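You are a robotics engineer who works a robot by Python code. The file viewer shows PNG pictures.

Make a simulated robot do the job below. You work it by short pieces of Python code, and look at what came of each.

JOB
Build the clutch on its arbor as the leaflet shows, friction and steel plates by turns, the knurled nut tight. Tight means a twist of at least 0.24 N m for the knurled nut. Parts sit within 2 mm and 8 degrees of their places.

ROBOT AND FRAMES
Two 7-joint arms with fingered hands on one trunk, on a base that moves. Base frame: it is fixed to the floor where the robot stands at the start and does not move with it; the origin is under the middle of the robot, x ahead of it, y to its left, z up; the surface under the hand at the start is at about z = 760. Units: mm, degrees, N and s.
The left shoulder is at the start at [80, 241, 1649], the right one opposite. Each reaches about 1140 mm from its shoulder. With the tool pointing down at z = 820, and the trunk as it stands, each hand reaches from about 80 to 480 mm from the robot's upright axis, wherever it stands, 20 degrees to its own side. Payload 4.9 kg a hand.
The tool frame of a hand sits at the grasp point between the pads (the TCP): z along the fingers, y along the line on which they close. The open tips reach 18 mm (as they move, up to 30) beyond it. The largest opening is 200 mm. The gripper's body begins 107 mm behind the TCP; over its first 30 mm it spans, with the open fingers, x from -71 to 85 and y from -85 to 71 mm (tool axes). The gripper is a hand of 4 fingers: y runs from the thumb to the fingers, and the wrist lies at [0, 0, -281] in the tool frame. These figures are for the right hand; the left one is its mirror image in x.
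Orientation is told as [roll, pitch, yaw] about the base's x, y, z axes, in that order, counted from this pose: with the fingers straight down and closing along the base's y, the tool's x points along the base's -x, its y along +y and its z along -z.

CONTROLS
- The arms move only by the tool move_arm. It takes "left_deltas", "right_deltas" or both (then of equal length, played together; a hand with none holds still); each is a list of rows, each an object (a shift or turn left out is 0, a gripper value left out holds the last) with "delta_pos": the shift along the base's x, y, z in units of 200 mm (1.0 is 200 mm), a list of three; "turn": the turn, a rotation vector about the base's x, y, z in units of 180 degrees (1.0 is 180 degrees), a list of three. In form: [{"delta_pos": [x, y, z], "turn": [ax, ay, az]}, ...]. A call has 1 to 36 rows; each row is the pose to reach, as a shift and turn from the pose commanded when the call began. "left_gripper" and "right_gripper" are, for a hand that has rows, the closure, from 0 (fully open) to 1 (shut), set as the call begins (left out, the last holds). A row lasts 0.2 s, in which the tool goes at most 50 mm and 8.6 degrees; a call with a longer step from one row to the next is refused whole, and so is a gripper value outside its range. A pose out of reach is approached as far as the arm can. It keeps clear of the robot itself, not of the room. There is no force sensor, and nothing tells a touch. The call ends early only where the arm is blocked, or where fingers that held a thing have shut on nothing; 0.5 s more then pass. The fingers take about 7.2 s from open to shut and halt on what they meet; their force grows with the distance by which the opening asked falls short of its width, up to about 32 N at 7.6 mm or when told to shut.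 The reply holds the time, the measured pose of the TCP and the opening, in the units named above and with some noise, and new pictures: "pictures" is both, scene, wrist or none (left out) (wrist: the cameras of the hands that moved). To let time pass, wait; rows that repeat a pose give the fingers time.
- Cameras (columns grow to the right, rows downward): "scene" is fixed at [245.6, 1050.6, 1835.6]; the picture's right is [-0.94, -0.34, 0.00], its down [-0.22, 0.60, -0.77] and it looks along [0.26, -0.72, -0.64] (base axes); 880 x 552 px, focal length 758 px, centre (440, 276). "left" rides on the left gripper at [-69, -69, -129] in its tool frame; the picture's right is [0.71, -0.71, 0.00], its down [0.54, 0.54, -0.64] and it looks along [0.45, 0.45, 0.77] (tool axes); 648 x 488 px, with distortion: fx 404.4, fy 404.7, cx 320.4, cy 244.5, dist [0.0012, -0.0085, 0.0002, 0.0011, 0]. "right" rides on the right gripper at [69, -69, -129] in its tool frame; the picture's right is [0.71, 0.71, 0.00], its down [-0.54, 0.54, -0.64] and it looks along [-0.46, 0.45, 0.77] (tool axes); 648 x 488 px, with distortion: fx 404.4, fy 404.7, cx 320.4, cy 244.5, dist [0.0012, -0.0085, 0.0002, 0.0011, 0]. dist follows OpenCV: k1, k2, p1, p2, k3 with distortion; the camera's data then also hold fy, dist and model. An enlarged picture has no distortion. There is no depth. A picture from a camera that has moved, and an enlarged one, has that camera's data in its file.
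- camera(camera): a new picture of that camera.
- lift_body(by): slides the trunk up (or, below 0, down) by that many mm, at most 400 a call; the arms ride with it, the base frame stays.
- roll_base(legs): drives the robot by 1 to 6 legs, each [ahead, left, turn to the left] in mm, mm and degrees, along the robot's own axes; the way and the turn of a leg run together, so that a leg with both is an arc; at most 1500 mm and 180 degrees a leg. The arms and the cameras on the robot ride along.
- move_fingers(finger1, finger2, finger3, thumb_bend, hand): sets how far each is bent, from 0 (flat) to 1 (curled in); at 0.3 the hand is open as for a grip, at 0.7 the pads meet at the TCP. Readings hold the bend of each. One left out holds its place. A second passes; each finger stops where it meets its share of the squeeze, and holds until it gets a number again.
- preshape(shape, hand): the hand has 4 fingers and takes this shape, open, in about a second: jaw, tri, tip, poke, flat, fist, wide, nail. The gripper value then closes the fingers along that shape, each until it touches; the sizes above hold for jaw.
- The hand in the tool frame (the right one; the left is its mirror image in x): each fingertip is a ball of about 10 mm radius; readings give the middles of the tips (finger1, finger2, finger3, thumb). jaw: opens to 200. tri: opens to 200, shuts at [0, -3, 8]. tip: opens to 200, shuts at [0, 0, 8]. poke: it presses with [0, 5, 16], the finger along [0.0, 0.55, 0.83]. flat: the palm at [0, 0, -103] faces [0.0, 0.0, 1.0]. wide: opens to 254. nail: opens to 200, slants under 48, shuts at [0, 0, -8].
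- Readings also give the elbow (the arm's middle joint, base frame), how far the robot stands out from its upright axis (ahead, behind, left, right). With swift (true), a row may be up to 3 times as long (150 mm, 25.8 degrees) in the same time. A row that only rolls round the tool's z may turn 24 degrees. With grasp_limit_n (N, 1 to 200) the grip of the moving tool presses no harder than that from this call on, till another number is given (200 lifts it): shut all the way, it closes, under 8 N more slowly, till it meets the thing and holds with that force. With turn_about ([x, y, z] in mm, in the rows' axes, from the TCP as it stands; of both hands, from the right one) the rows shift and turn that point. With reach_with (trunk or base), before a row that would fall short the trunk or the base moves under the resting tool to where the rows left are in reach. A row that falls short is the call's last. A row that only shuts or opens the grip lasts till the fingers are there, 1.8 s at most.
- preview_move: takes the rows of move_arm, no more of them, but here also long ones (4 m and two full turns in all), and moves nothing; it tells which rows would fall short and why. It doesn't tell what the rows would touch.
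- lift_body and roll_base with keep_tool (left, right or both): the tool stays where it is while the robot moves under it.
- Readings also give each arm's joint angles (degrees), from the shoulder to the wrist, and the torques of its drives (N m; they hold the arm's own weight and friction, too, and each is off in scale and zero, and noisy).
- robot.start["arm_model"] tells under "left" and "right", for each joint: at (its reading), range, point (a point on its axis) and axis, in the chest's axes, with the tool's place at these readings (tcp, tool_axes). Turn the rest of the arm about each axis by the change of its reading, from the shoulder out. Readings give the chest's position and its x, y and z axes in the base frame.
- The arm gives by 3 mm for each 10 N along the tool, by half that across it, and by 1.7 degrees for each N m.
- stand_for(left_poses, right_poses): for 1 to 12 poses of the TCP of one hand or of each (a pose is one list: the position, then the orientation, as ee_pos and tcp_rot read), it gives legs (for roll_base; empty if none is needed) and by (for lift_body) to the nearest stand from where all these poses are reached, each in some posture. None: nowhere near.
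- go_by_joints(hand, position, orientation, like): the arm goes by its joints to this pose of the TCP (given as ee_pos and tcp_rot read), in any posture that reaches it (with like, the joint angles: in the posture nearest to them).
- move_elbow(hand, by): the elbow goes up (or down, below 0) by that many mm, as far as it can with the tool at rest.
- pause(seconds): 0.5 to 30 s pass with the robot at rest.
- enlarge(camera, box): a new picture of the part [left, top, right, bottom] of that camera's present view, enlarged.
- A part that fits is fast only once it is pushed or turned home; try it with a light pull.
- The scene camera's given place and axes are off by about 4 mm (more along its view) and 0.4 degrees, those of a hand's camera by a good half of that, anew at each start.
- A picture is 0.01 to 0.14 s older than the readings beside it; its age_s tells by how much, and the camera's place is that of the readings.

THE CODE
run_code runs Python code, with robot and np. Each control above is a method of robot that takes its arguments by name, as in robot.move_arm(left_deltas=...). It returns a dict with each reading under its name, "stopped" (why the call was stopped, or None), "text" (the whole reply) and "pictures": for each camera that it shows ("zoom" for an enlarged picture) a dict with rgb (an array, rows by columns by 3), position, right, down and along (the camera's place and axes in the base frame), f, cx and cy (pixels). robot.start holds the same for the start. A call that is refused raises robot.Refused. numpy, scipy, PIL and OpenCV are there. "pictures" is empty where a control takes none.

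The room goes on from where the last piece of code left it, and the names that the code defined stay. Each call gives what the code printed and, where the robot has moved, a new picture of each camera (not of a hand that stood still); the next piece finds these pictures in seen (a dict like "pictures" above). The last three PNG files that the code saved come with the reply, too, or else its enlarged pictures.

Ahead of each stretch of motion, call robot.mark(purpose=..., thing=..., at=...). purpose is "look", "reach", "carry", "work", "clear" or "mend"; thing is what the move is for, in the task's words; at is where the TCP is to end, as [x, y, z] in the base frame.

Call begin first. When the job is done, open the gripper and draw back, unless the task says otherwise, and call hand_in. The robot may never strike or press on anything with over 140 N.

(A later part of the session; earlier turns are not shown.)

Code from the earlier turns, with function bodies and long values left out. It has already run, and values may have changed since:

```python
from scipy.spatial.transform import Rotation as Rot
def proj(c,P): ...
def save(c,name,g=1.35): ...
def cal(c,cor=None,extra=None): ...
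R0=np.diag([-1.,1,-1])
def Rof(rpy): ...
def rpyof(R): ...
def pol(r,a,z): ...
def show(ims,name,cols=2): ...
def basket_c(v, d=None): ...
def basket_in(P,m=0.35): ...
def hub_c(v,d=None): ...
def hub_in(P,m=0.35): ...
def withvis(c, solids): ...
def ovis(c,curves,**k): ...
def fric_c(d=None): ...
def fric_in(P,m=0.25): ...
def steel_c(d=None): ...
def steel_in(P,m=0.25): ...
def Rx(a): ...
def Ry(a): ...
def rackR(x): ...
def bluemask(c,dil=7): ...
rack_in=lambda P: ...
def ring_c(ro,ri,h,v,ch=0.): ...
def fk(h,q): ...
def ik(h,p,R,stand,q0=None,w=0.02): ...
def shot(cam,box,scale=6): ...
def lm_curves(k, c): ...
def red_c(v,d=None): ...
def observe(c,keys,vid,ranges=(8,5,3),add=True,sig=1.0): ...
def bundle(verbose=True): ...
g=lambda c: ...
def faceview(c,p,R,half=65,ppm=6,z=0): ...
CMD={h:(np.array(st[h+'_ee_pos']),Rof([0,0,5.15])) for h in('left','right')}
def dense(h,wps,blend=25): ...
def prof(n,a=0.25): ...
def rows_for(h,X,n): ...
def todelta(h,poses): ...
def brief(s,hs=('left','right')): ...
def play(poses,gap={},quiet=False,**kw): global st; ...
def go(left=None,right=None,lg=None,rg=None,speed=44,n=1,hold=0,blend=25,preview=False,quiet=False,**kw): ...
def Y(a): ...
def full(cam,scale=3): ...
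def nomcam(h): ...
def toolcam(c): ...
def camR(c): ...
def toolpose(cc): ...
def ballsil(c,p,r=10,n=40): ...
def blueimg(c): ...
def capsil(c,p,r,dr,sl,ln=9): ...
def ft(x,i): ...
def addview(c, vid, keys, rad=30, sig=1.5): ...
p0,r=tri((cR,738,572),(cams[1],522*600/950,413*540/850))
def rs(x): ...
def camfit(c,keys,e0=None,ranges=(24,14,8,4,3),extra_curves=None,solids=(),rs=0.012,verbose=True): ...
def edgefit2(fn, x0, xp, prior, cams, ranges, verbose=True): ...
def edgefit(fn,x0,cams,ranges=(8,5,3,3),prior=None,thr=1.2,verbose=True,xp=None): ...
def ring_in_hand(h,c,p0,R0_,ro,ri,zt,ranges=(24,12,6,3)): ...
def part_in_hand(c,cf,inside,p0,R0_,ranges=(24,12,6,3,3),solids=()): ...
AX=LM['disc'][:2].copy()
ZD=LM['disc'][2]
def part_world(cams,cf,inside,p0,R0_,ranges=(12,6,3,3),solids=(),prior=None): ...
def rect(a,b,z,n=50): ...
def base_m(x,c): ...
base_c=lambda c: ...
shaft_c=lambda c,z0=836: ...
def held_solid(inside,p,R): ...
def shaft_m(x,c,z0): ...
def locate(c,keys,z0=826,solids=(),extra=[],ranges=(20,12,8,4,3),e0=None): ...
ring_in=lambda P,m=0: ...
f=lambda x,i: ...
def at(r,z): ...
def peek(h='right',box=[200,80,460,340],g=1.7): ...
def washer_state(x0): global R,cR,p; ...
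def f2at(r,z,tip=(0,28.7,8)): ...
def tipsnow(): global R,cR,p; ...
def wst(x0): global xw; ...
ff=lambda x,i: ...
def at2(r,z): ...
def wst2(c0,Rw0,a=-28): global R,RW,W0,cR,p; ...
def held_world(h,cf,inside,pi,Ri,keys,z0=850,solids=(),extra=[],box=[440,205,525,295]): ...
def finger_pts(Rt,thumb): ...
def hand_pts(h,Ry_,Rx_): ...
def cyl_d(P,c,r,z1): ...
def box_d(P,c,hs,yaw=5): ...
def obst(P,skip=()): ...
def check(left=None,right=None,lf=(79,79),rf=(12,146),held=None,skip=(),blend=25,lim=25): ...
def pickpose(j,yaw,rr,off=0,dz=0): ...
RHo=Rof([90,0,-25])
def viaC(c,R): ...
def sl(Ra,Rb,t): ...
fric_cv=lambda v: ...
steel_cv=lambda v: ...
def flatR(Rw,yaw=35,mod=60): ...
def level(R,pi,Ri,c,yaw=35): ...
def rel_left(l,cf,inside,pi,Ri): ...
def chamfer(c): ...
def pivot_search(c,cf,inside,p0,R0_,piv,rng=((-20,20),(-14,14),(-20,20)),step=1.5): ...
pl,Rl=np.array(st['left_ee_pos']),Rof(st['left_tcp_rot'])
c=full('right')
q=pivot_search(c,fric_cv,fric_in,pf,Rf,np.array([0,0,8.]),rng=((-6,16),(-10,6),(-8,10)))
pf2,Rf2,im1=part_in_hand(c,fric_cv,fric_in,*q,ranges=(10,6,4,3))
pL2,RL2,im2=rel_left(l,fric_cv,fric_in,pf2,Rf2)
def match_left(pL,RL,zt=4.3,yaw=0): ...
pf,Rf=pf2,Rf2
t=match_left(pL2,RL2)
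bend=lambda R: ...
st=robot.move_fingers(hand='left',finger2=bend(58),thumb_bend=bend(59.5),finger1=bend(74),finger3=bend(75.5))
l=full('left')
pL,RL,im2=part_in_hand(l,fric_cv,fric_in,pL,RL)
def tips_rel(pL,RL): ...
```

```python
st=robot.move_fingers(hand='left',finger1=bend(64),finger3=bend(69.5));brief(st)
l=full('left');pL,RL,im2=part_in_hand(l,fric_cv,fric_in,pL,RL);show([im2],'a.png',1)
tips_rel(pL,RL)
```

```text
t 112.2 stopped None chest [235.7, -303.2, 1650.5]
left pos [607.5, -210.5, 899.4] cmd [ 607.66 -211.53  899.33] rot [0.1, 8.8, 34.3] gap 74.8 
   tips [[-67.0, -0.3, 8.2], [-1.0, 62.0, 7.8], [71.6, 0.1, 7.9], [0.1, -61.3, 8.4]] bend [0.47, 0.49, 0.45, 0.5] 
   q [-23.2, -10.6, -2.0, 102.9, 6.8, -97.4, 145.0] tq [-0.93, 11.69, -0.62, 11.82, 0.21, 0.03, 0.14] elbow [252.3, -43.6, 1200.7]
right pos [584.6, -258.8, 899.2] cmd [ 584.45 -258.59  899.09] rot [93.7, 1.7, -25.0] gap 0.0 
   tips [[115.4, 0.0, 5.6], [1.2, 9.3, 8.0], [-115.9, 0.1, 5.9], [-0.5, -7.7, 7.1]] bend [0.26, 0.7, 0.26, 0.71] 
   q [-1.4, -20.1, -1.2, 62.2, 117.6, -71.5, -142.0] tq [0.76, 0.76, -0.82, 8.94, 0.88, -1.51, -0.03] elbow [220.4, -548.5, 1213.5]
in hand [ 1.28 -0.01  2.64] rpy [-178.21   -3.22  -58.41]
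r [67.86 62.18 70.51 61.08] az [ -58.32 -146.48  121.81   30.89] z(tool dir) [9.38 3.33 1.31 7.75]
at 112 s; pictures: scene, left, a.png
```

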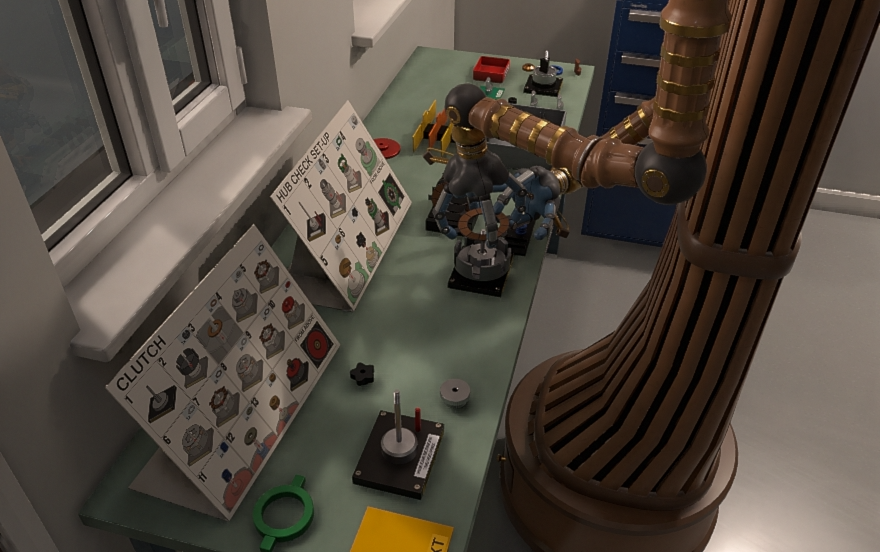

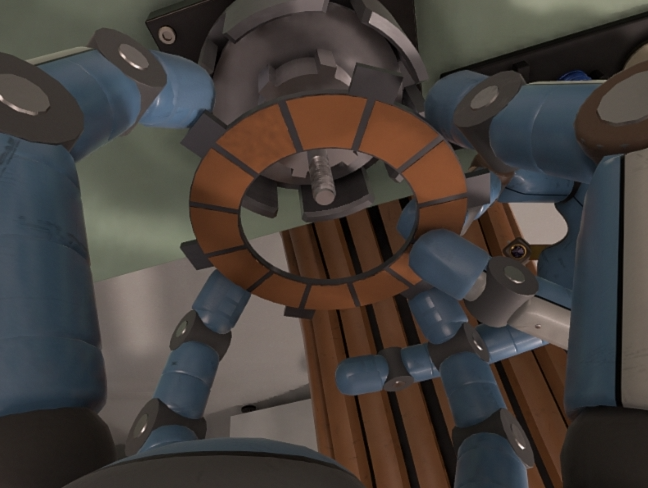

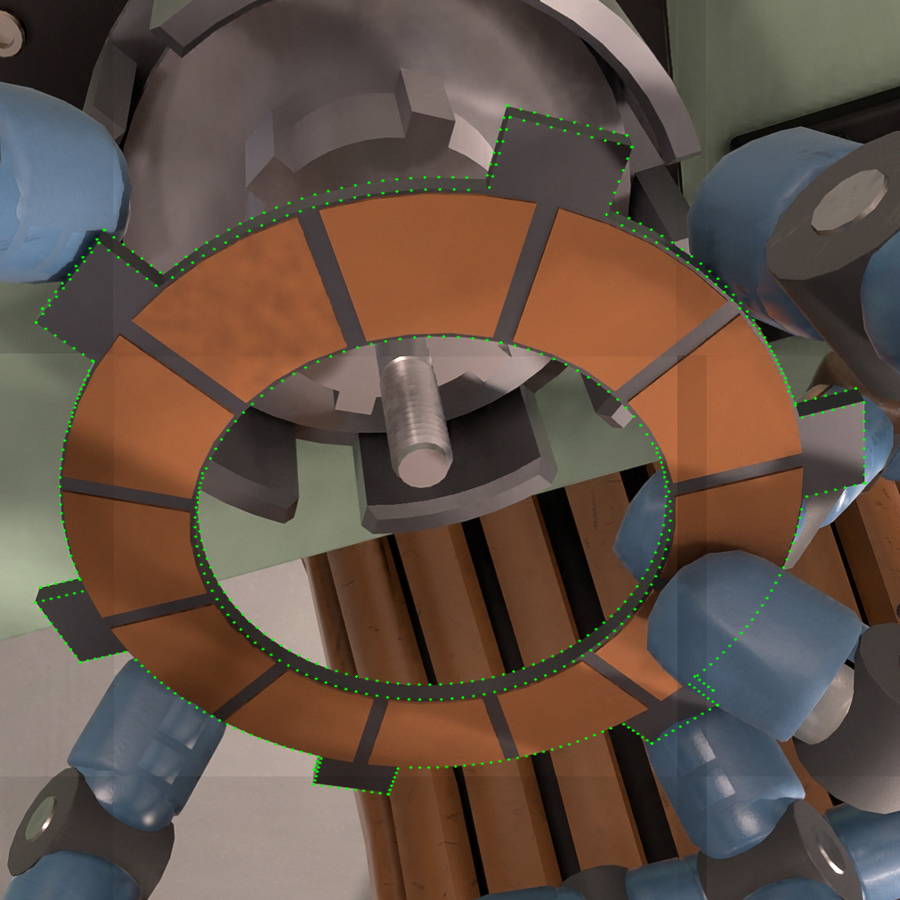

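```python
robot.mark(purpose='clear',thing='friction plate',at=[float(v) for v in CMD['right'][0]])
go(right=[CMD['right']],rg=16,quiet=True)
l=full('left');pL,RL,im2=part_in_hand(l,fric_cv,fric_in,pL,RL);show([im2],'a.png',1);tips_rel(pL,RL);brief(st)
def plan2(left=None,right=None,ls=44,rs=44,ld=0,rd=0,blend=25):
    P={}
    for h,w,sp,d in(('left',left,ls,ld),('right',right,rs,rd)):
        if w is None: continue
        X,L=dense(h,w,blend);n=1
        while np.diff(np.r_[0,prof(n)]).max()*L>sp: n+=1
        P[h]=[CMD[h]]*d+rows_for(h,X,n)
    N=max(len(v) for v in P.values())
    for h in P: P[h]+=[P[h][-1]]*(N-len(P[h]))
    return P
def check2(W,lf=(79,79),rf=(16,146),held=None,skip=(),lim=25):
    N=len(next(iter(W.values())));W={h:W.get(h,[CMD[h]]*N) for h in('left','right')};res={}
    M={'left':hand_pts('left',*lf),'right':hand_pts('right',*rf)}
    for i in range(N):
        Q={h:M[h][0]@W[h][i][1].T+W[h][i][0] for h in W}
        it=[(h+'-'+k,(v-M[h][1]).min()) for h in W for k,v in obst(Q[h],skip).items()]
        it.append(('hands',(np.linalg.norm(Q['left'][:,None]-Q['right'][None],axis=2)-M['left'][1][:,None]-M['right'][1][None]).min()))
        if held:
            h,pp=held;q=pp@W[h][i][1].T+W[h][i][0];o='left' if h=='right' else 'right'
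            it+=[('held-'+k,v.min()) for k,v in obst(q,skip).items() if k!='rack' or i>4]+[('held-hand',(np.linalg.norm(Q[o][:,None]-q[None],axis=2)-M[o][1][:,None]).min())]
        for k,v in it:
            if v<lim and v<res.get(k,(1e9,))[0]: res[k]=(round(float(v),1),i)
    print(N,'rows',res)
def prev2(P):
    k=int(np.ceil(len(next(iter(P.values())))/36));print(robot.preview_move(**{h+'_deltas':todelta(h,p[::-k][::-1]) for h,p in P.items()})['text'])
pr,Rr=CMD['right']
wr=[(pr-45*Rr[:,2],Rr),((590,-375,950),sl(RHo,Y(-40),.4)),((680,-460,960),Y(-90)),((735,-483,935),Y(-165)),pickpose(4,-175,43.5,3.5,26)]
P=plan2(right=wr,left=[level(CMD['left'][1],pL,RL,(*AX,858))],ls=20,ld=7);check2(P,lf=(62,70));prev2(P)
```

```text
in hand [-0.95 -0.67  0.23] rpy [-176.96   -6.48  -57.68]
r [61.83 62.31 72.24 57.51] az [ -58.74 -149.43  123.76   35.03] z(tool dir) [15.9   3.81 -0.33 10.42]
t 113.7 stopped None chest [235.7, -303.2, 1650.5]
left pos [607.7, -210.5, 899.2] cmd [ 607.66 -211.53  899.33] rot [0.1, 8.8, 34.3] gap 72.3 
   tips [[-64.1, -0.2, 9.6], [0.5, 61.2, 8.4], [70.9, 0.7, 7.6], [0.7, -58.7, 7.0]] bend [0.48, 0.5, 0.46, 0.5] 
   q [-23.2, -10.6, -2.0, 102.8, 6.8, -97.4, 145.0] tq [-1.35, 12.42, -1.06, 12.66, 0.54, 0.07, 0.13] elbow [252.3, -43.6, 1200.7]
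right pos [584.2, -258.9, 899.3] cmd [ 584.45 -258.59  899.09] rot [93.9, 1.7, -25.0] gap 16.8 
   tips [[143.2, 0.1, -10.9], [0.8, 18.3, 8.0], [-144.4, 0.0, -12.6], [-0.3, -17.6, 8.5]] bend [0.0, 0.67, 0.0, 0.67] 
   q [-1.3, -20.1, -1.2, 62.2, 117.6, -71.5, -142.0] tq [0.88, 0.48, -1.1, 8.11, 0.67, -1.37, 0.0] elbow [220.4, -548.5, 1213.5]
["right joints allow a turn about the tool's z of: [330.0, -30.0]"]
34 rows {'right-p1': (7.1, 2), 'hands': (0.2, 16), 'right-p2': (22.5, 4), 'left-basket': (6.2, 33), 'right-p4': (8.7, 33), 'right-p3': (16.4, 33)}
every row is in reach
left fingertips at the last pose, as now bent (base frame): [[655.0, -178.0, 842.0], [568.0, -162.0, 854.0], [542.0, -249.0, 857.0], [633.0, -262.0, 847.0]]
right fingertips at the last pose, as now bent (base frame): [[881.0, -475.0, 905.0], [740.0, -505.0, 886.0], [594.0, -499.0, 907.0], [737.0, -469.0, 886.0]]
at 114 s; pictures: scene, right, a.png
```

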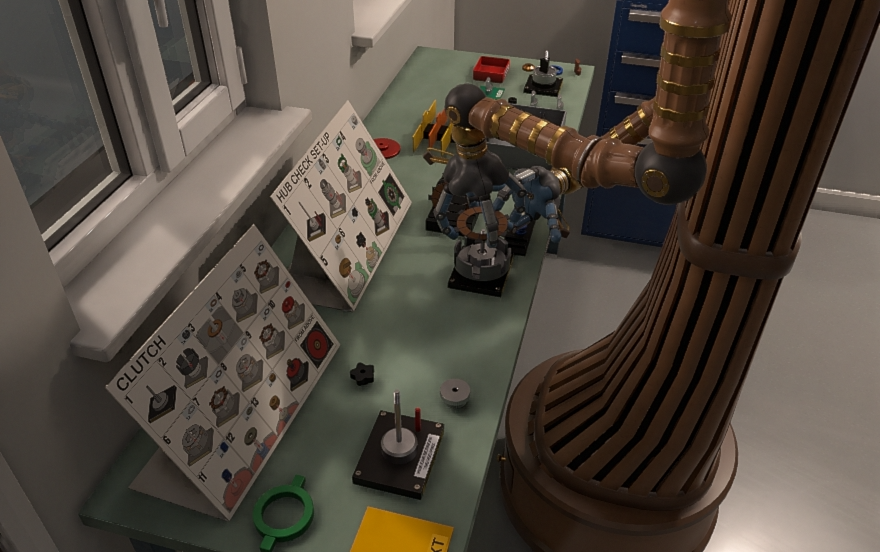

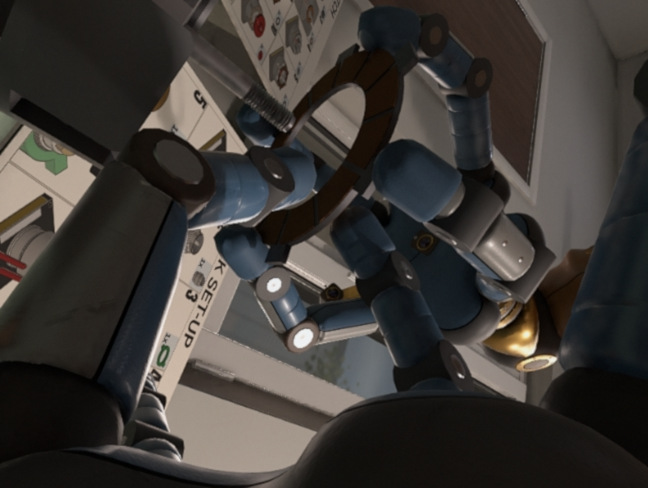

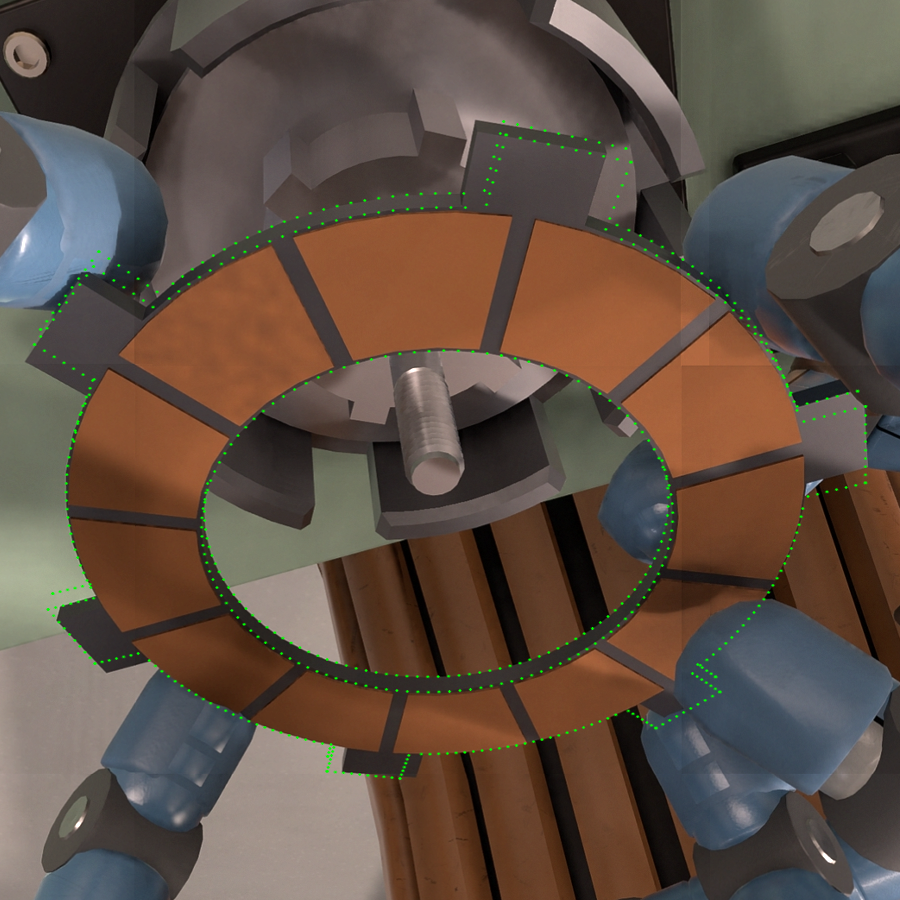

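```python
l=full('left');c=full('right');save(c,'r.png',2.0)
q=pivot_search(l,fric_cv,fric_in,pL,RL,pL,rng=[(-6,6)]*3,step=1)
pL,RL,im2=part_in_hand(l,fric_cv,fric_in,*q,ranges=(10,6,4,3));tips_rel(pL,RL);show([im2],'a.png',1)
r=robot.camera(camera='scene');print(r['time_s'],r.get('left_fingertips'))
pl,Rl=np.array(st['left_ee_pos']),Rof(st['left_tcp_rot']);pr,Rr=np.array(st['right_ee_pos']),Rof(st['right_tcp_rot'])
print('right tips in plate frame',((np.array(st['right_fingertips'])[[1,3]]@Rr.T+pr)-(pl+Rl@pL))@(Rl@RL))
```

```text
search 1.544336 [ 0.36  0.2  -2.72 -0.   -0.01 -0.03]
in hand [-0.96 -0.66  0.24] rpy [-177.35   -6.64  -54.85]
r [61.83 62.3  72.25 57.51] az [ -55.92 -146.62  126.57   37.86] z(tool dir) [15.85  3.75 -0.28 10.48]
Traceback (most recent call last):
  File "code91", line 4, in <module>
    r=robot.camera(camera='scene');print(r['time_s'],r.get('left_fingertips'))
                                         ~^^^^^^^^^^
KeyError: 'time_s'
at 114 s; pictures: r.png, a.png
```

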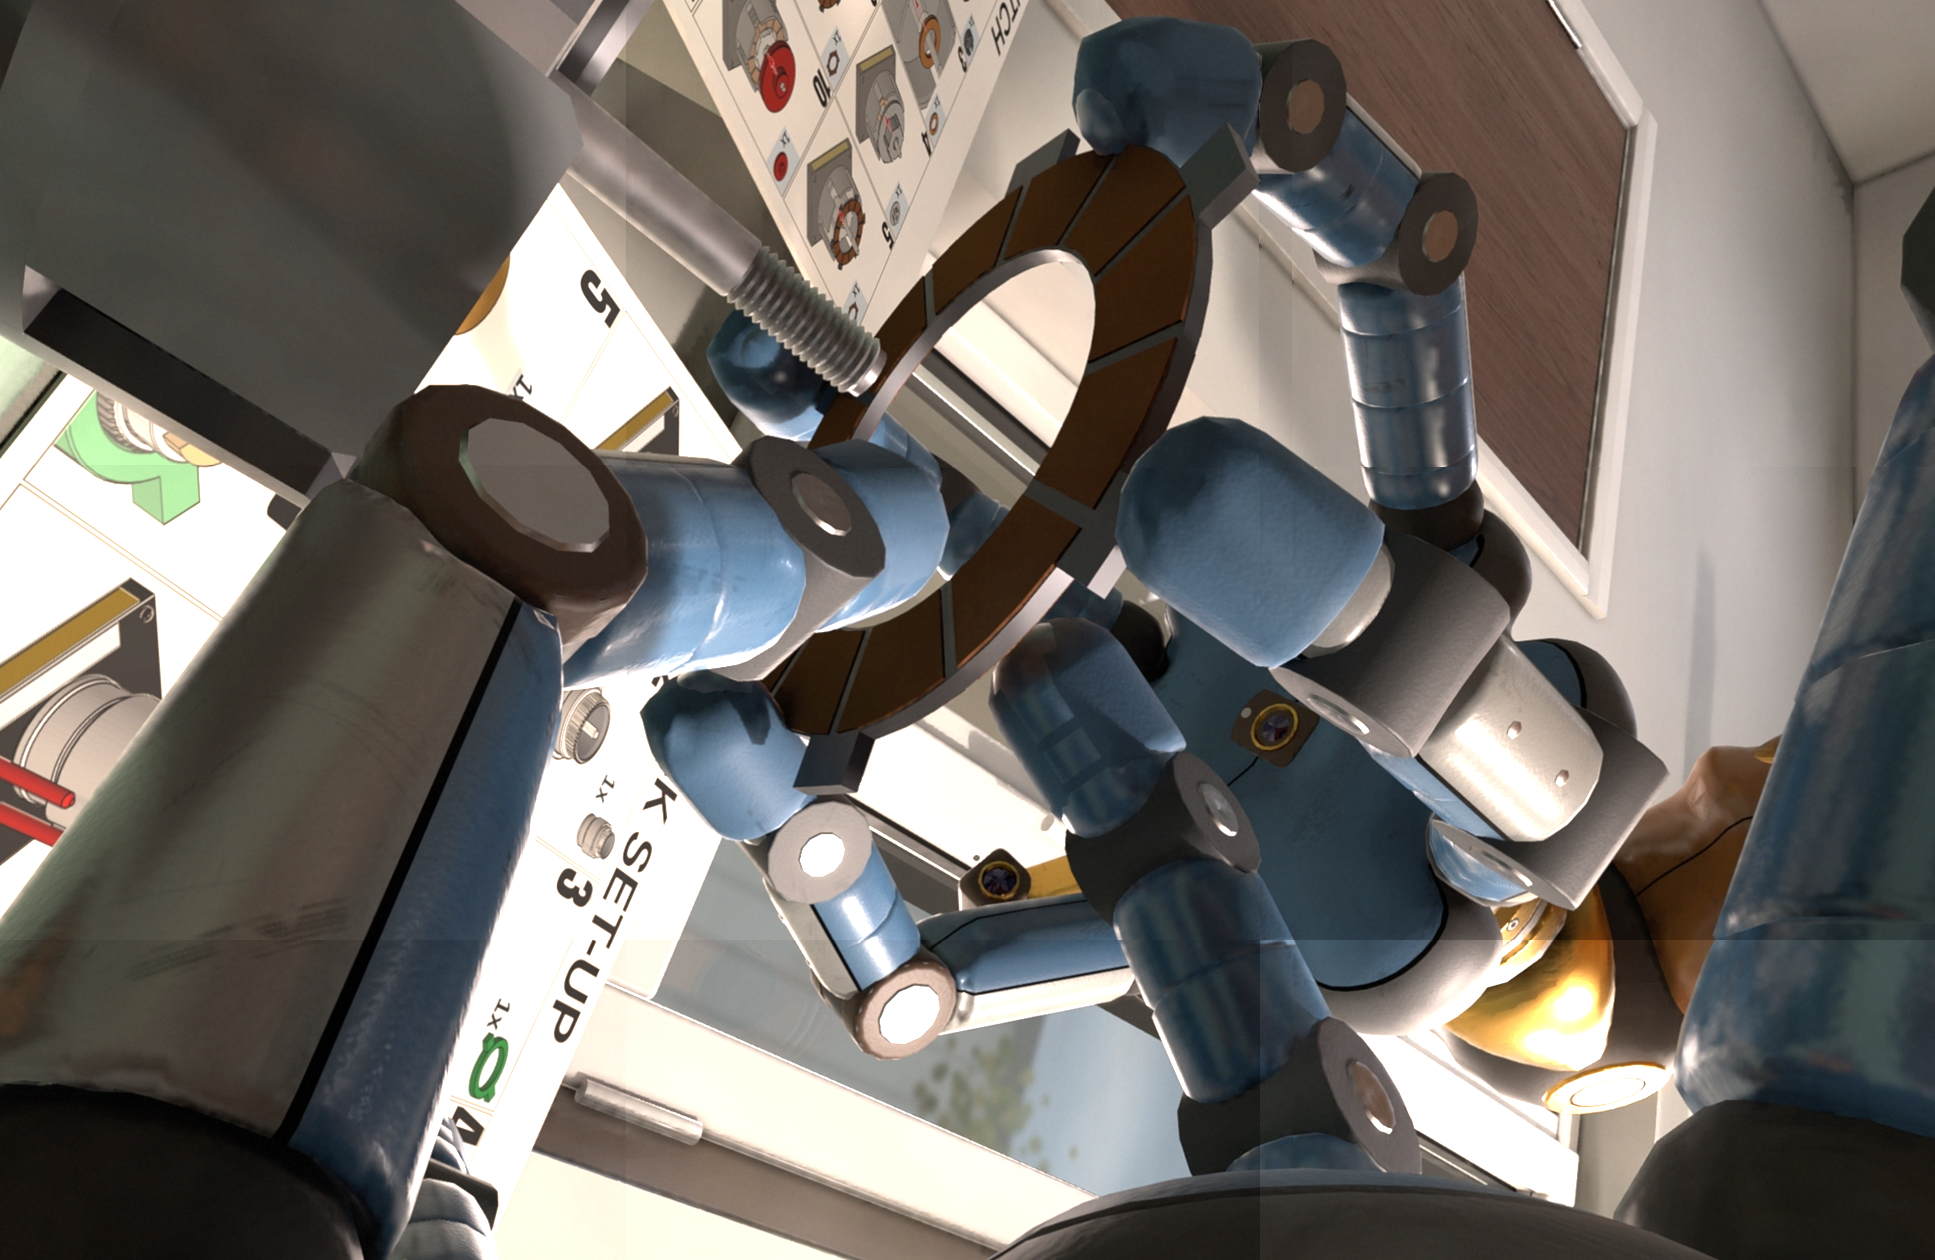

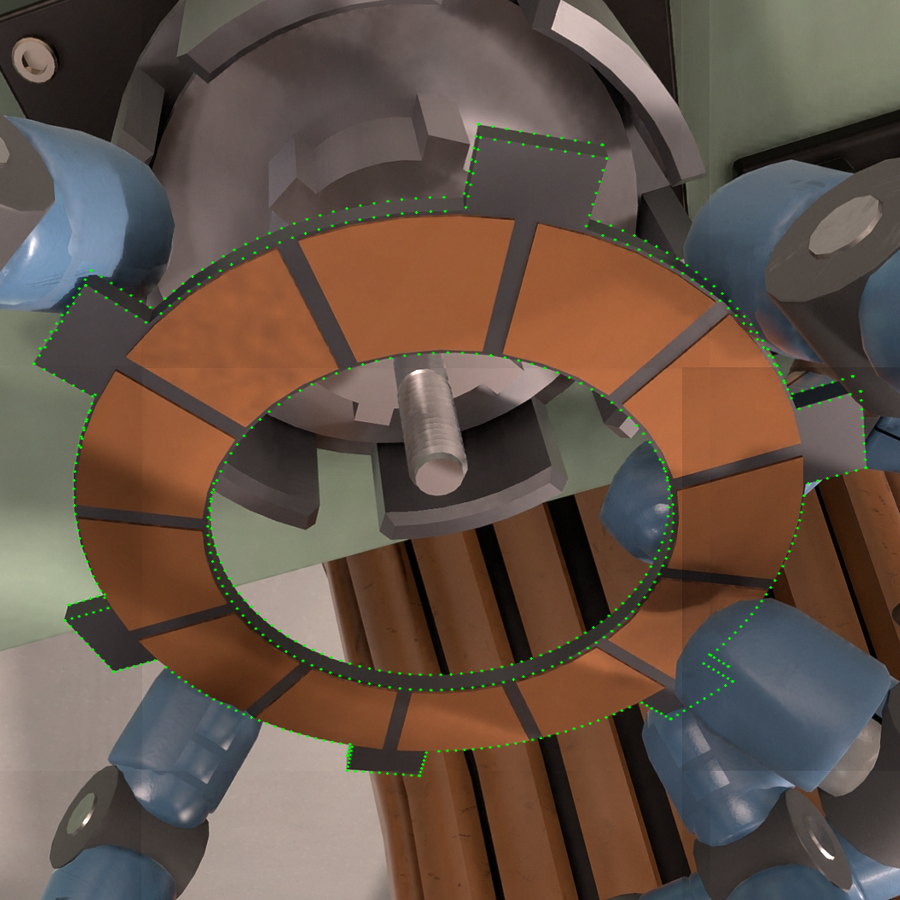

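```python
pr,Rr=CMD['right']
Rw=Y(35)@RL;ya=np.degrees(np.arctan2(Rw[1,0],Rw[0,0]));dy=(ya-35+30)%60-30;print(dy)
Rt=sl(Y(35-dy),level(CMD['left'][1],pL,RL,(*AX,858))[1],.3)
tl=(np.array([*AX,853])-Rt@pL,Rt);print(tl[0],rpyof(Rt))
for w1 in [pr-40*Rr[:,2]+[-8,0,3],pr-45*Rr[:,2]+[-15,0,4]]:
    wr=[(w1,Rr),((575,-385,955),sl(RHo,Y(-40),.4))]
    P=plan2(right=wr,left=[tl],ls=20,ld=4);check2(P,lf=(62,70))
prev2(P)
```

```text
5.147394460578639
[ 602.73 -211.96  853.28] [ 1.17  1.8  29.82]
8 rows {'right-p1': (13.9, 1), 'hands': (14.3, 0), 'left-basket': (6.0, 7)}
8 rows {'right-p1': (17.1, 1), 'hands': (12.7, 0), 'left-basket': (6.0, 7)}
every row is in reach
left fingertips at the last pose, as now bent (base frame): [[658.0, -181.0, 842.0], [571.0, -160.0, 846.0], [541.0, -246.0, 847.0], [631.0, -264.0, 845.0]]
right fingertips at the last pose, as now bent (base frame): [[448.0, -319.0, 969.0], [584.0, -370.0, 965.0], [694.0, -468.0, 955.0], [572.0, -388.0, 935.0]]
at 114 s; pictures: scene
```

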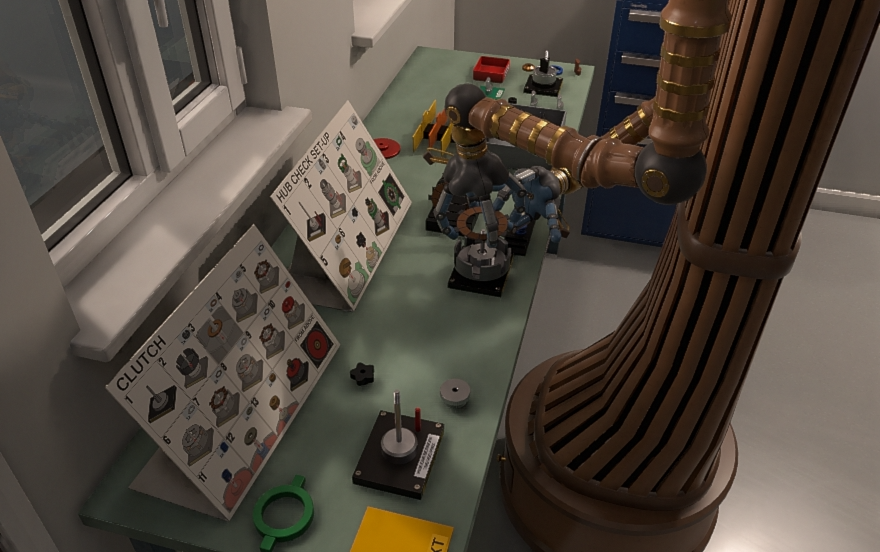

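```python
wr=[(pr-42*Rr[:,2]+[-8,0,2],Rr),((575,-385,955),sl(RHo,Y(-40),.4))]
P=plan2(right=wr,left=[tl],ls=14,ld=3,rs=38);check2(P,lf=(62,70))
robot.mark(purpose='carry',thing='friction plate',at=[float(AX[0]),float(AX[1]),846])
play(P)
l=full('left');a=shot('scene',[440,205,525,295])
def find_in_hand(c,cf,inside,p,R,rg=6):
    q=pivot_search(c,cf,inside,p,R,p,rng=[(-rg,rg+.1)]*3,step=1)
    return part_in_hand(c,cf,inside,*q,ranges=(10,6,4,3))
pL,RL,im=find_in_hand(l,fric_cv,fric_in,pL,RL);tips_rel(pL,RL)
p,R=CMD['left'];cc,p,R=locate(l,['bask'],z0=856,solids=[held_solid(fric_in,p+R@pL,R@RL)])
pw_,Rw_,ims=part_world([cc,cal(a)],fric_cv,fric_in,p+R@pL,R@RL);show(ims,'a.png')
```

```text
9 rows {'right-p1': (12.3, 1), 'hands': (15.0, 0), 'left-basket': (6.0, 7)}
t 116.6 stopped None chest [234.6, -304.8, 1651.0]
left pos [603.4, -212.2, 853.0] cmd [ 602.73 -211.96  853.28] rot [1.2, 1.7, 29.7] gap 72.9 
   tips [[-64.2, -0.5, 7.7], [-1.1, 60.1, 8.5], [70.4, 0.0, 8.3], [-0.4, -60.4, 7.6]] bend [0.48, 0.5, 0.46, 0.5] 
   q [-25.6, -12.1, -4.4, 98.1, -0.2, -87.9, 144.5] tq [-0.31, 10.94, -1.24, 11.2, 0.08, 0.14, 0.07] elbow [239.2, -40.5, 1205.0]
right pos [574.9, -385.4, 955.4] cmd [ 575. -385.  955.] rot [54.0, 3.2, -30.8] gap 17.2 
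   tips [[143.2, 0.1, -10.9], [0.8, 18.3, 8.0], [-146.1, 0.2, -13.1], [-0.3, -17.6, 8.5]] bend [0.0, 0.67, 0.0, 0.67] 
   q [-14.4, -41.3, 11.8, 112.4, 66.1, -50.1, -80.1] tq [0.9, -6.04, 0.75, 12.03, 0.71, 0.23, 0.03] elbow [90.6, -632.3, 1287.6]
["left joints allow a turn about the tool's z of: [330.0, -30.0]", "right joints allow a turn about the tool's z of: [110.0, -280.0]"]
search 6.6427116 [ 7.46 -0.69  4.22 -0.31  0.26 -0.05]
in hand [-1.46  0.04  0.4 ] rpy [178.9  -12.58 -58.42]
r [61.74 60.48 72.29 57.92] az [ -59.94 -149.07  122.11   33.78] z(tool dir) [13.36 -3.88  0.69 18.74]
fit [ 0.   -0.   -0.   -0.35  1.13  0.6 ] n [310] med 0.69
left at [ 601.78 -212.28  853.77] [ 1.06  1.67 29.59] err [-0.95 -0.33  0.5 ]
world [ 603.39 -211.49  853.95] off axis [-0.5   0.56] tilt [ 8.6  -5.58] yaw -28.9
at 117 s; pictures: scene, right, left, a.png
```

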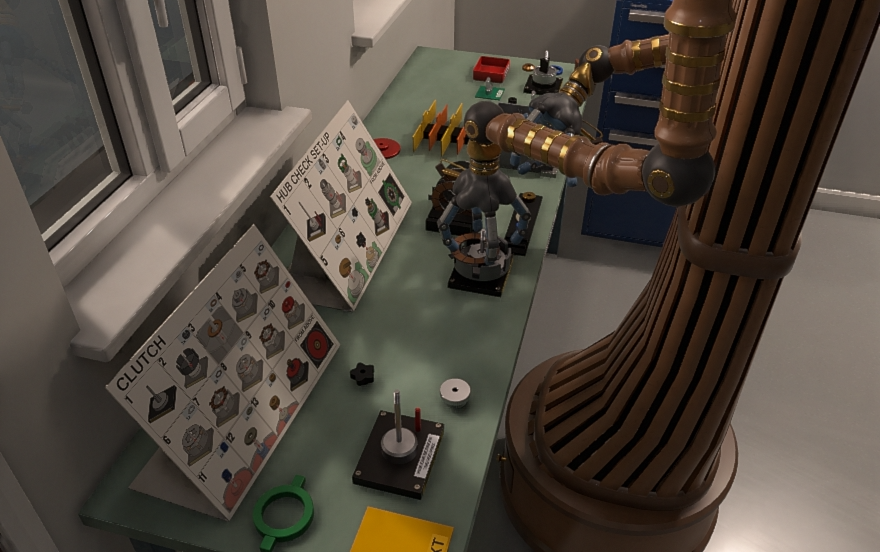

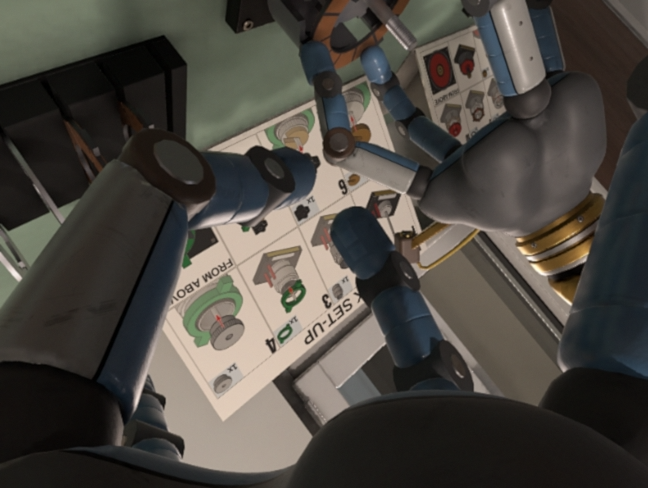

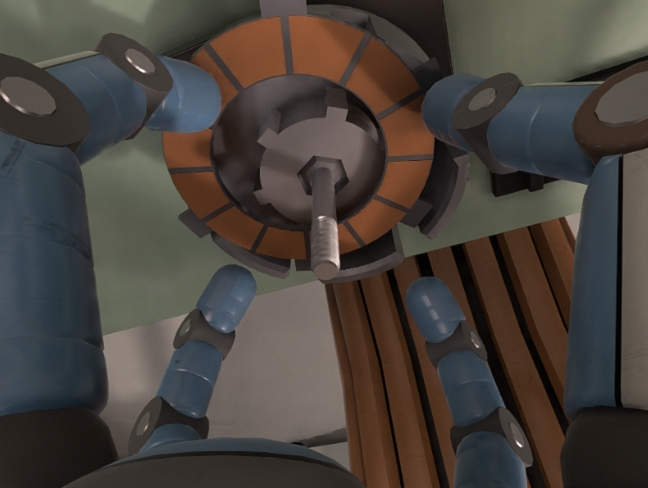

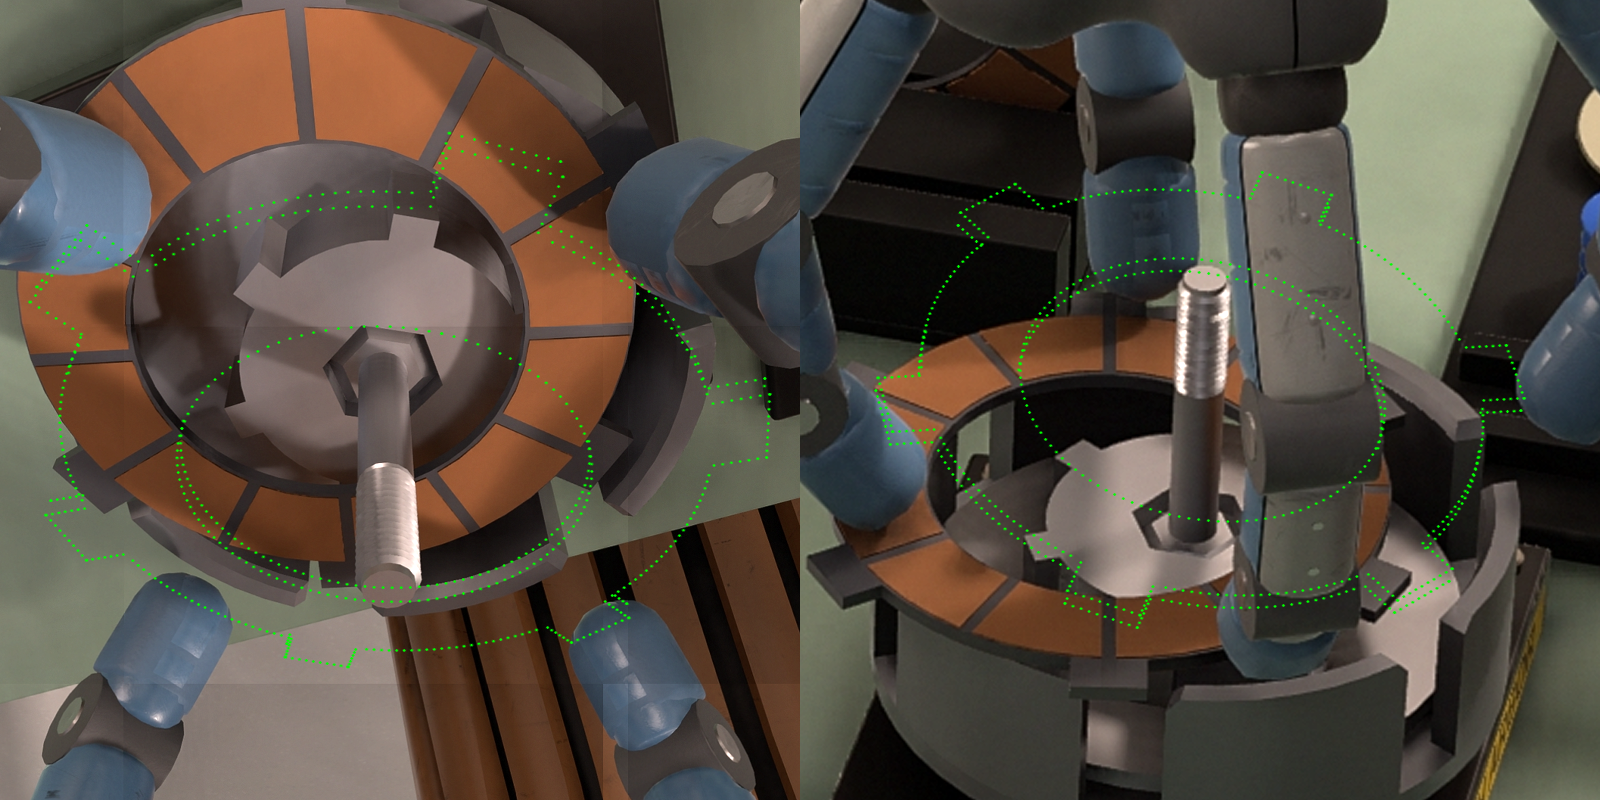

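```python
from scipy.optimize import differential_evolution
def world_search(cams,cf,p0,b=(20,20,12,14,14,30),seed=0,top=True):
    P=np.concatenate(cf(0));P=P[P[:,2]>0][::2] if top else P[::3]
    Ds=[(chamfer(t),bluemask(t,5),t,t['f']/np.linalg.norm(t['position']-p0)) for t in cams]
    def sc(X):
        X=np.atleast_2d(X.T);Rr=Rot.from_euler('XYZ',X[:,3:],degrees=True).as_matrix();Q=np.einsum('nij,pj->npi',Rr,P)+(p0+X[:,:3])[:,None];s=0
        for D,m,t,k in Ds:
            H,W=D.shape;uv=proj(t,Q.reshape(-1,3));u=np.clip(uv[:,0].astype(int),0,W-1);v=np.clip(uv[:,1].astype(int),0,H-1);out=(uv[:,1]<0)|(uv[:,1]>H)|(uv[:,0]<0)|(uv[:,0]>W)
            s=s+np.where(m[v,u]|out,1.2,np.minimum(D[v,u]/k,3)).reshape(len(X),-1).mean(1)
        return s
    r=differential_evolution(sc,[(-v,v) for v in b],popsize=30,maxiter=250,tol=.005,seed=seed,vectorized=True,updating='deferred',polish=False);print('search',r.fun,r.x)
    return p0+r.x[:3],Rot.from_euler('XYZ',r.x[3:],degrees=True).as_matrix()
HUBS=(hub_in,(AX[0]+.35,AX[1]-.2,798.6),4.95);BASK=(basket_in,(*AX,ZD),5)
q=world_search([cc,cal(a)],fric_cv,np.array([AX[0]+10,AX[1],828]))
cc,p,R=locate(l,['bask'],z0=830,solids=[held_solid(fric_in,*q)])
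pw_,Rw_,ims=part_world([cc,cal(a)],fric_cv,fric_in,*q,solids=[BASK]);show(ims,'a.png')
for k in range(6):
    t=pw_+Rw_@pol(58,60*k,0);print(k,np.hypot(*(t[:2]-AX)).round(1),np.degrees(np.arctan2(*(t[:2]-AX)[::-1])).round(1)%360,t[2].round(1))
save(a,'s.png',1.7);save(l,'l.png',1.5)
```

```text
search 0.9741927979333038 [  5.36   6.04   2.7   -0.11  -0.07 -11.96]
fit [-0.01 -0.01  0.01 -0.57  1.1  -0.17] n [395] med 0.73
left at [ 601.58 -212.34  852.98] [ 1.05  1.66 29.6 ] err [-1.15 -0.38 -0.3 ]
world [ 619.58 -206.22  830.49] off axis [15.69  5.84] tilt [0.13 0.  ] yaw -12.06
0 72.7 355.0 830.4
1 73.3 41.9 830.4
2 61.1 92.0 830.5
3 44.8 156.4 830.6
4 43.8 238.1 830.6
5 59.7 304.2 830.5
at 117 s; pictures: a.png, s.png, l.png
```

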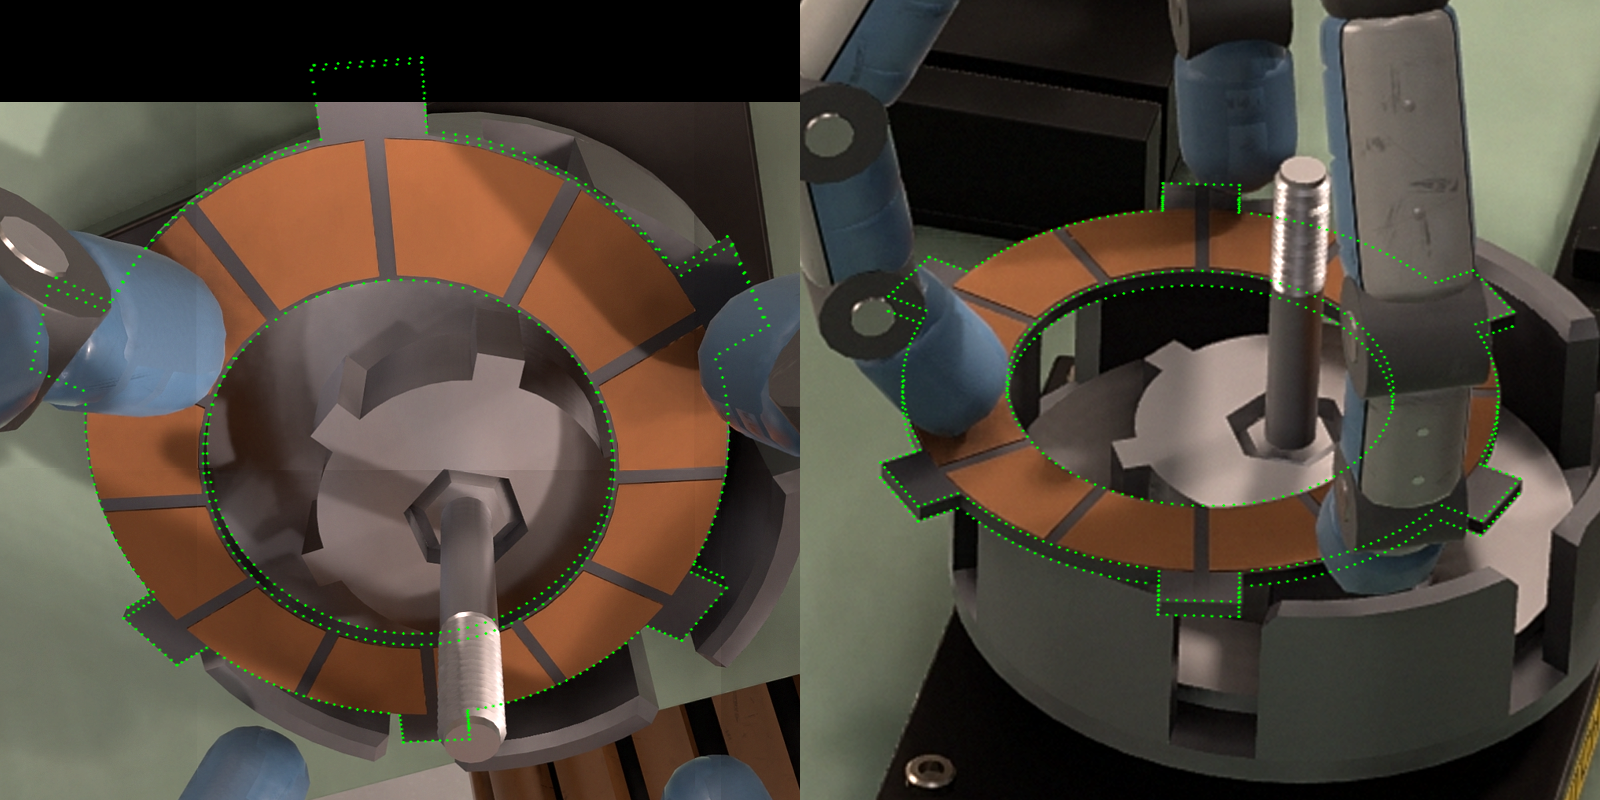

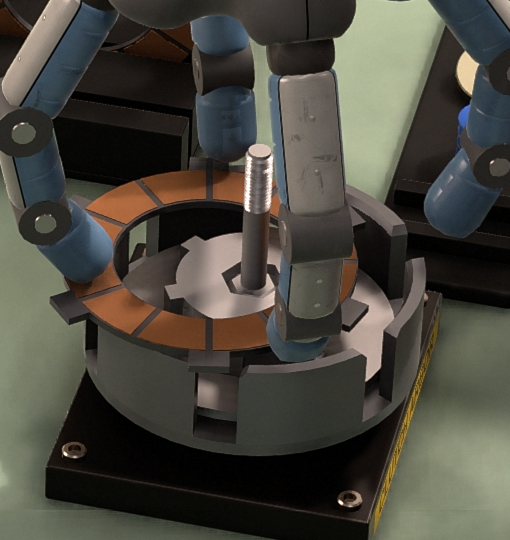

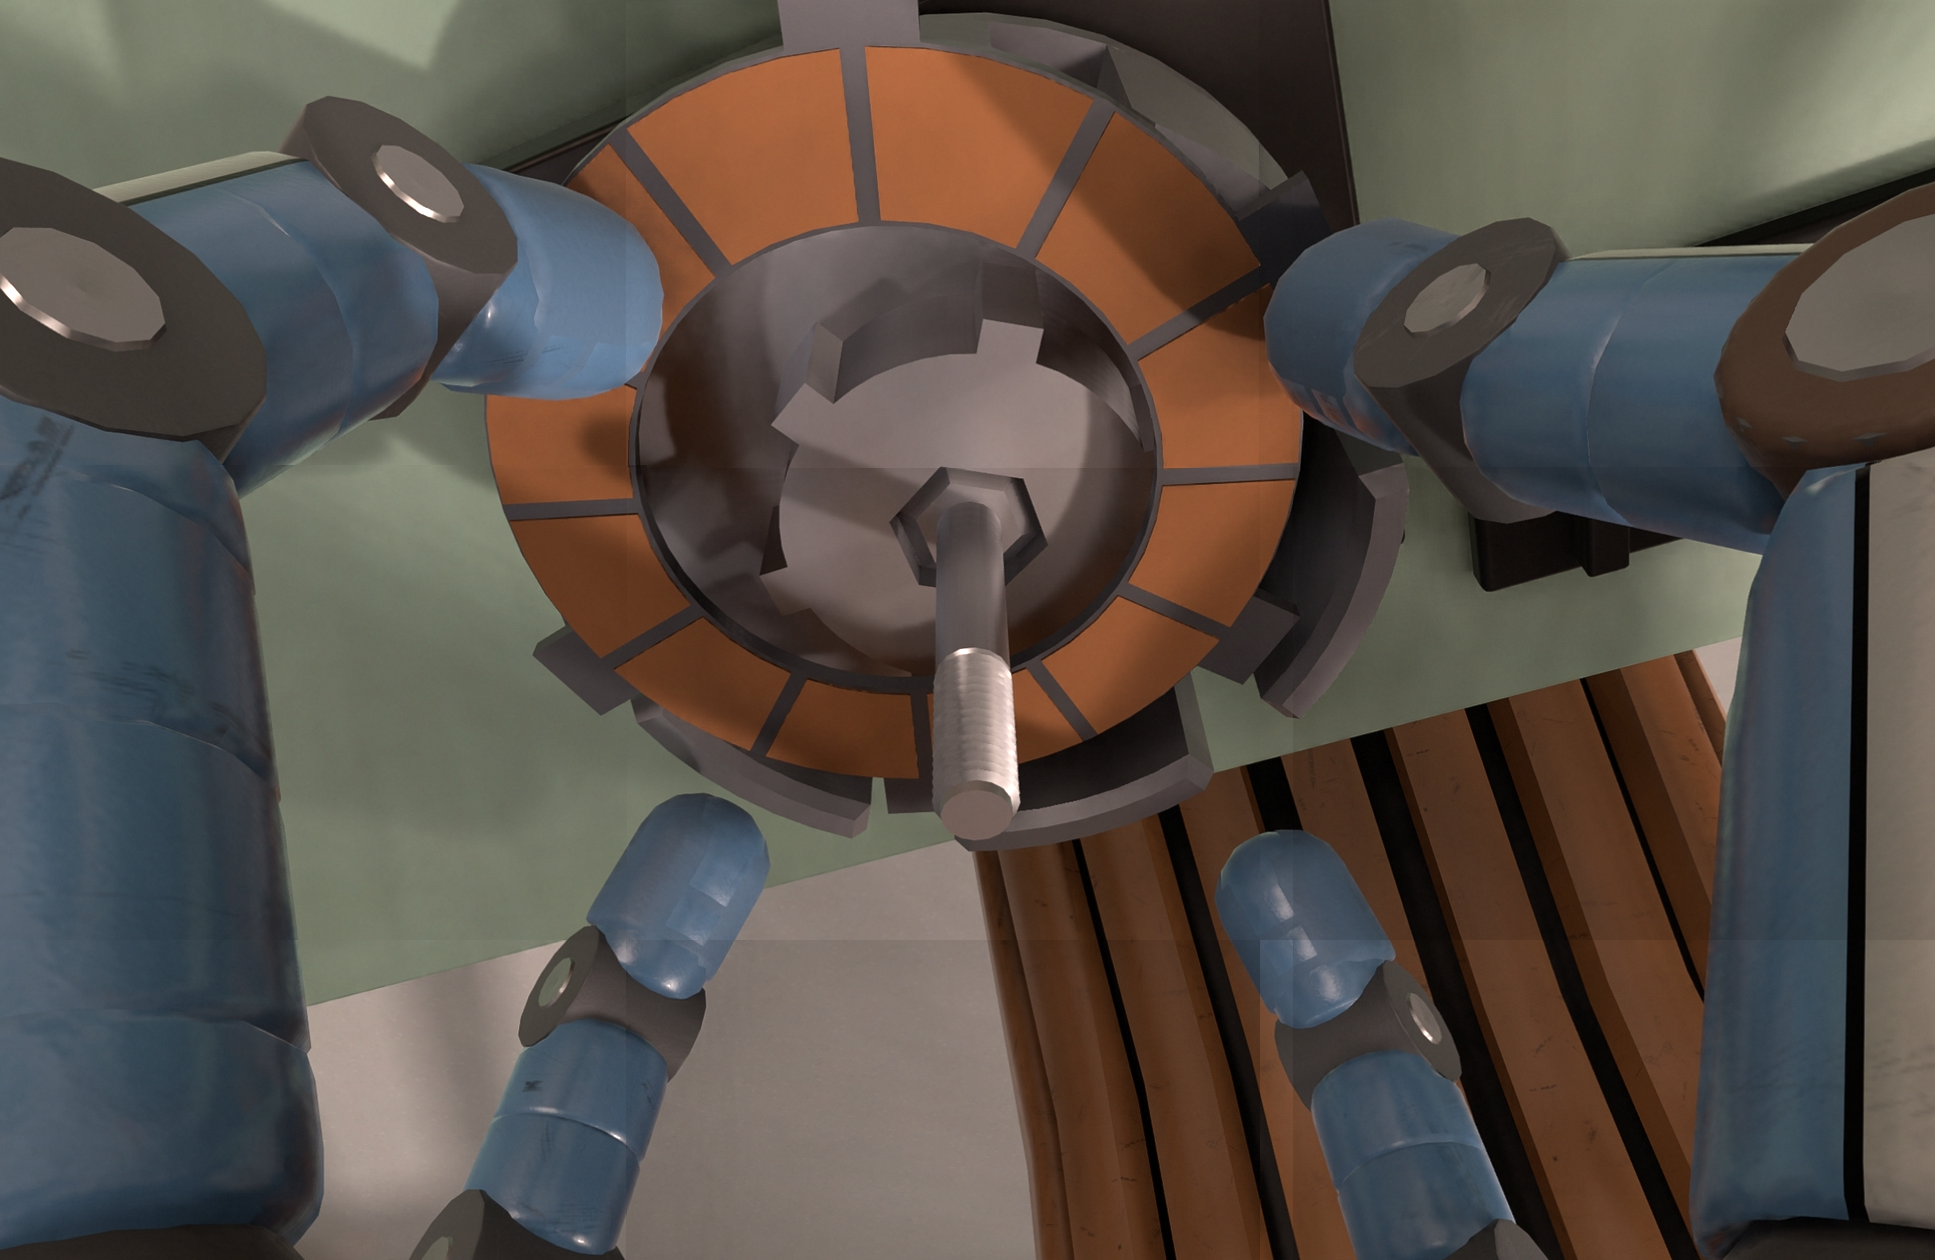

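```python
err=p-CMD['left'][0]
tg=pw_+[0,0,6.9]-err;Rg=Y(108-12.06+12-90+.2)
robot.mark(purpose='mend',thing='friction plate',at=[float(v) for v in tg])
st=robot.move_fingers(hand='left',finger1=bend(96),finger3=bend(98),finger2=bend(75),thumb_bend=bend(76.5))
go(left=[(tg+[0,0,13],Rg),(tg,Rg)],speed=20,blend=6)
l=full('left');a=shot('scene',[435,210,520,295])
cc,p,R=locate(l,['bask'],z0=830,solids=[held_solid(fric_in,pw_,Rw_)])
pw_,Rw_,ims=part_world([cc,cal(a)],fric_cv,fric_in,pw_,Rw_,solids=[BASK]);show(ims,'a.png')
pL,RL,im=part_in_hand(l,fric_cv,fric_in,R.T@(pw_-p),R.T@Rw_);tips_rel(pL,RL)
```

```text
t 119.6 stopped None chest [234.9, -304.8, 1651.0]
left pos [621.2, -208.2, 837.4] cmd [ 620.72 -205.84  837.68] rot [0.1, -0.2, 17.9] gap 106.4 
   tips [[-95.2, 0.1, 7.8], [0.2, 74.6, 7.9], [94.9, 0.0, 8.5], [0.5, -75.1, 8.0]] bend [0.36, 0.44, 0.36, 0.42] 
   q [-26.5, -11.2, -2.7, 95.1, -0.7, -83.8, 132.0] tq [-1.04, 10.52, -1.55, 11.49, 0.25, 0.28, 0.14] elbow [251.3, -42.2, 1201.9]
["left joints allow a turn about the tool's z of: [330.0, -40.0]"]
fit [-0.02 -0.   -0.   -0.75  0.32  0.25] n [491] med 0.72
left at [ 619.71 -206.85  836.97] [ 0.11 -0.18 17.89] err [-1.01 -1.01 -0.71]
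world [ 619.56 -206.23  830.29] off axis [15.67  5.83] tilt [-1.76 -0.78] yaw -12.02
in hand [-0.1   0.58  6.58] rpy [  0.95  -1.45 -29.9 ]
r [95.02 74.01 95.02 75.69] az [  29.59  120.15 -149.76  -60.6 ] z(tool dir) [ 4.09  1.44 -0.96  1.27]
at 120 s; pictures: scene, left, a.png
```

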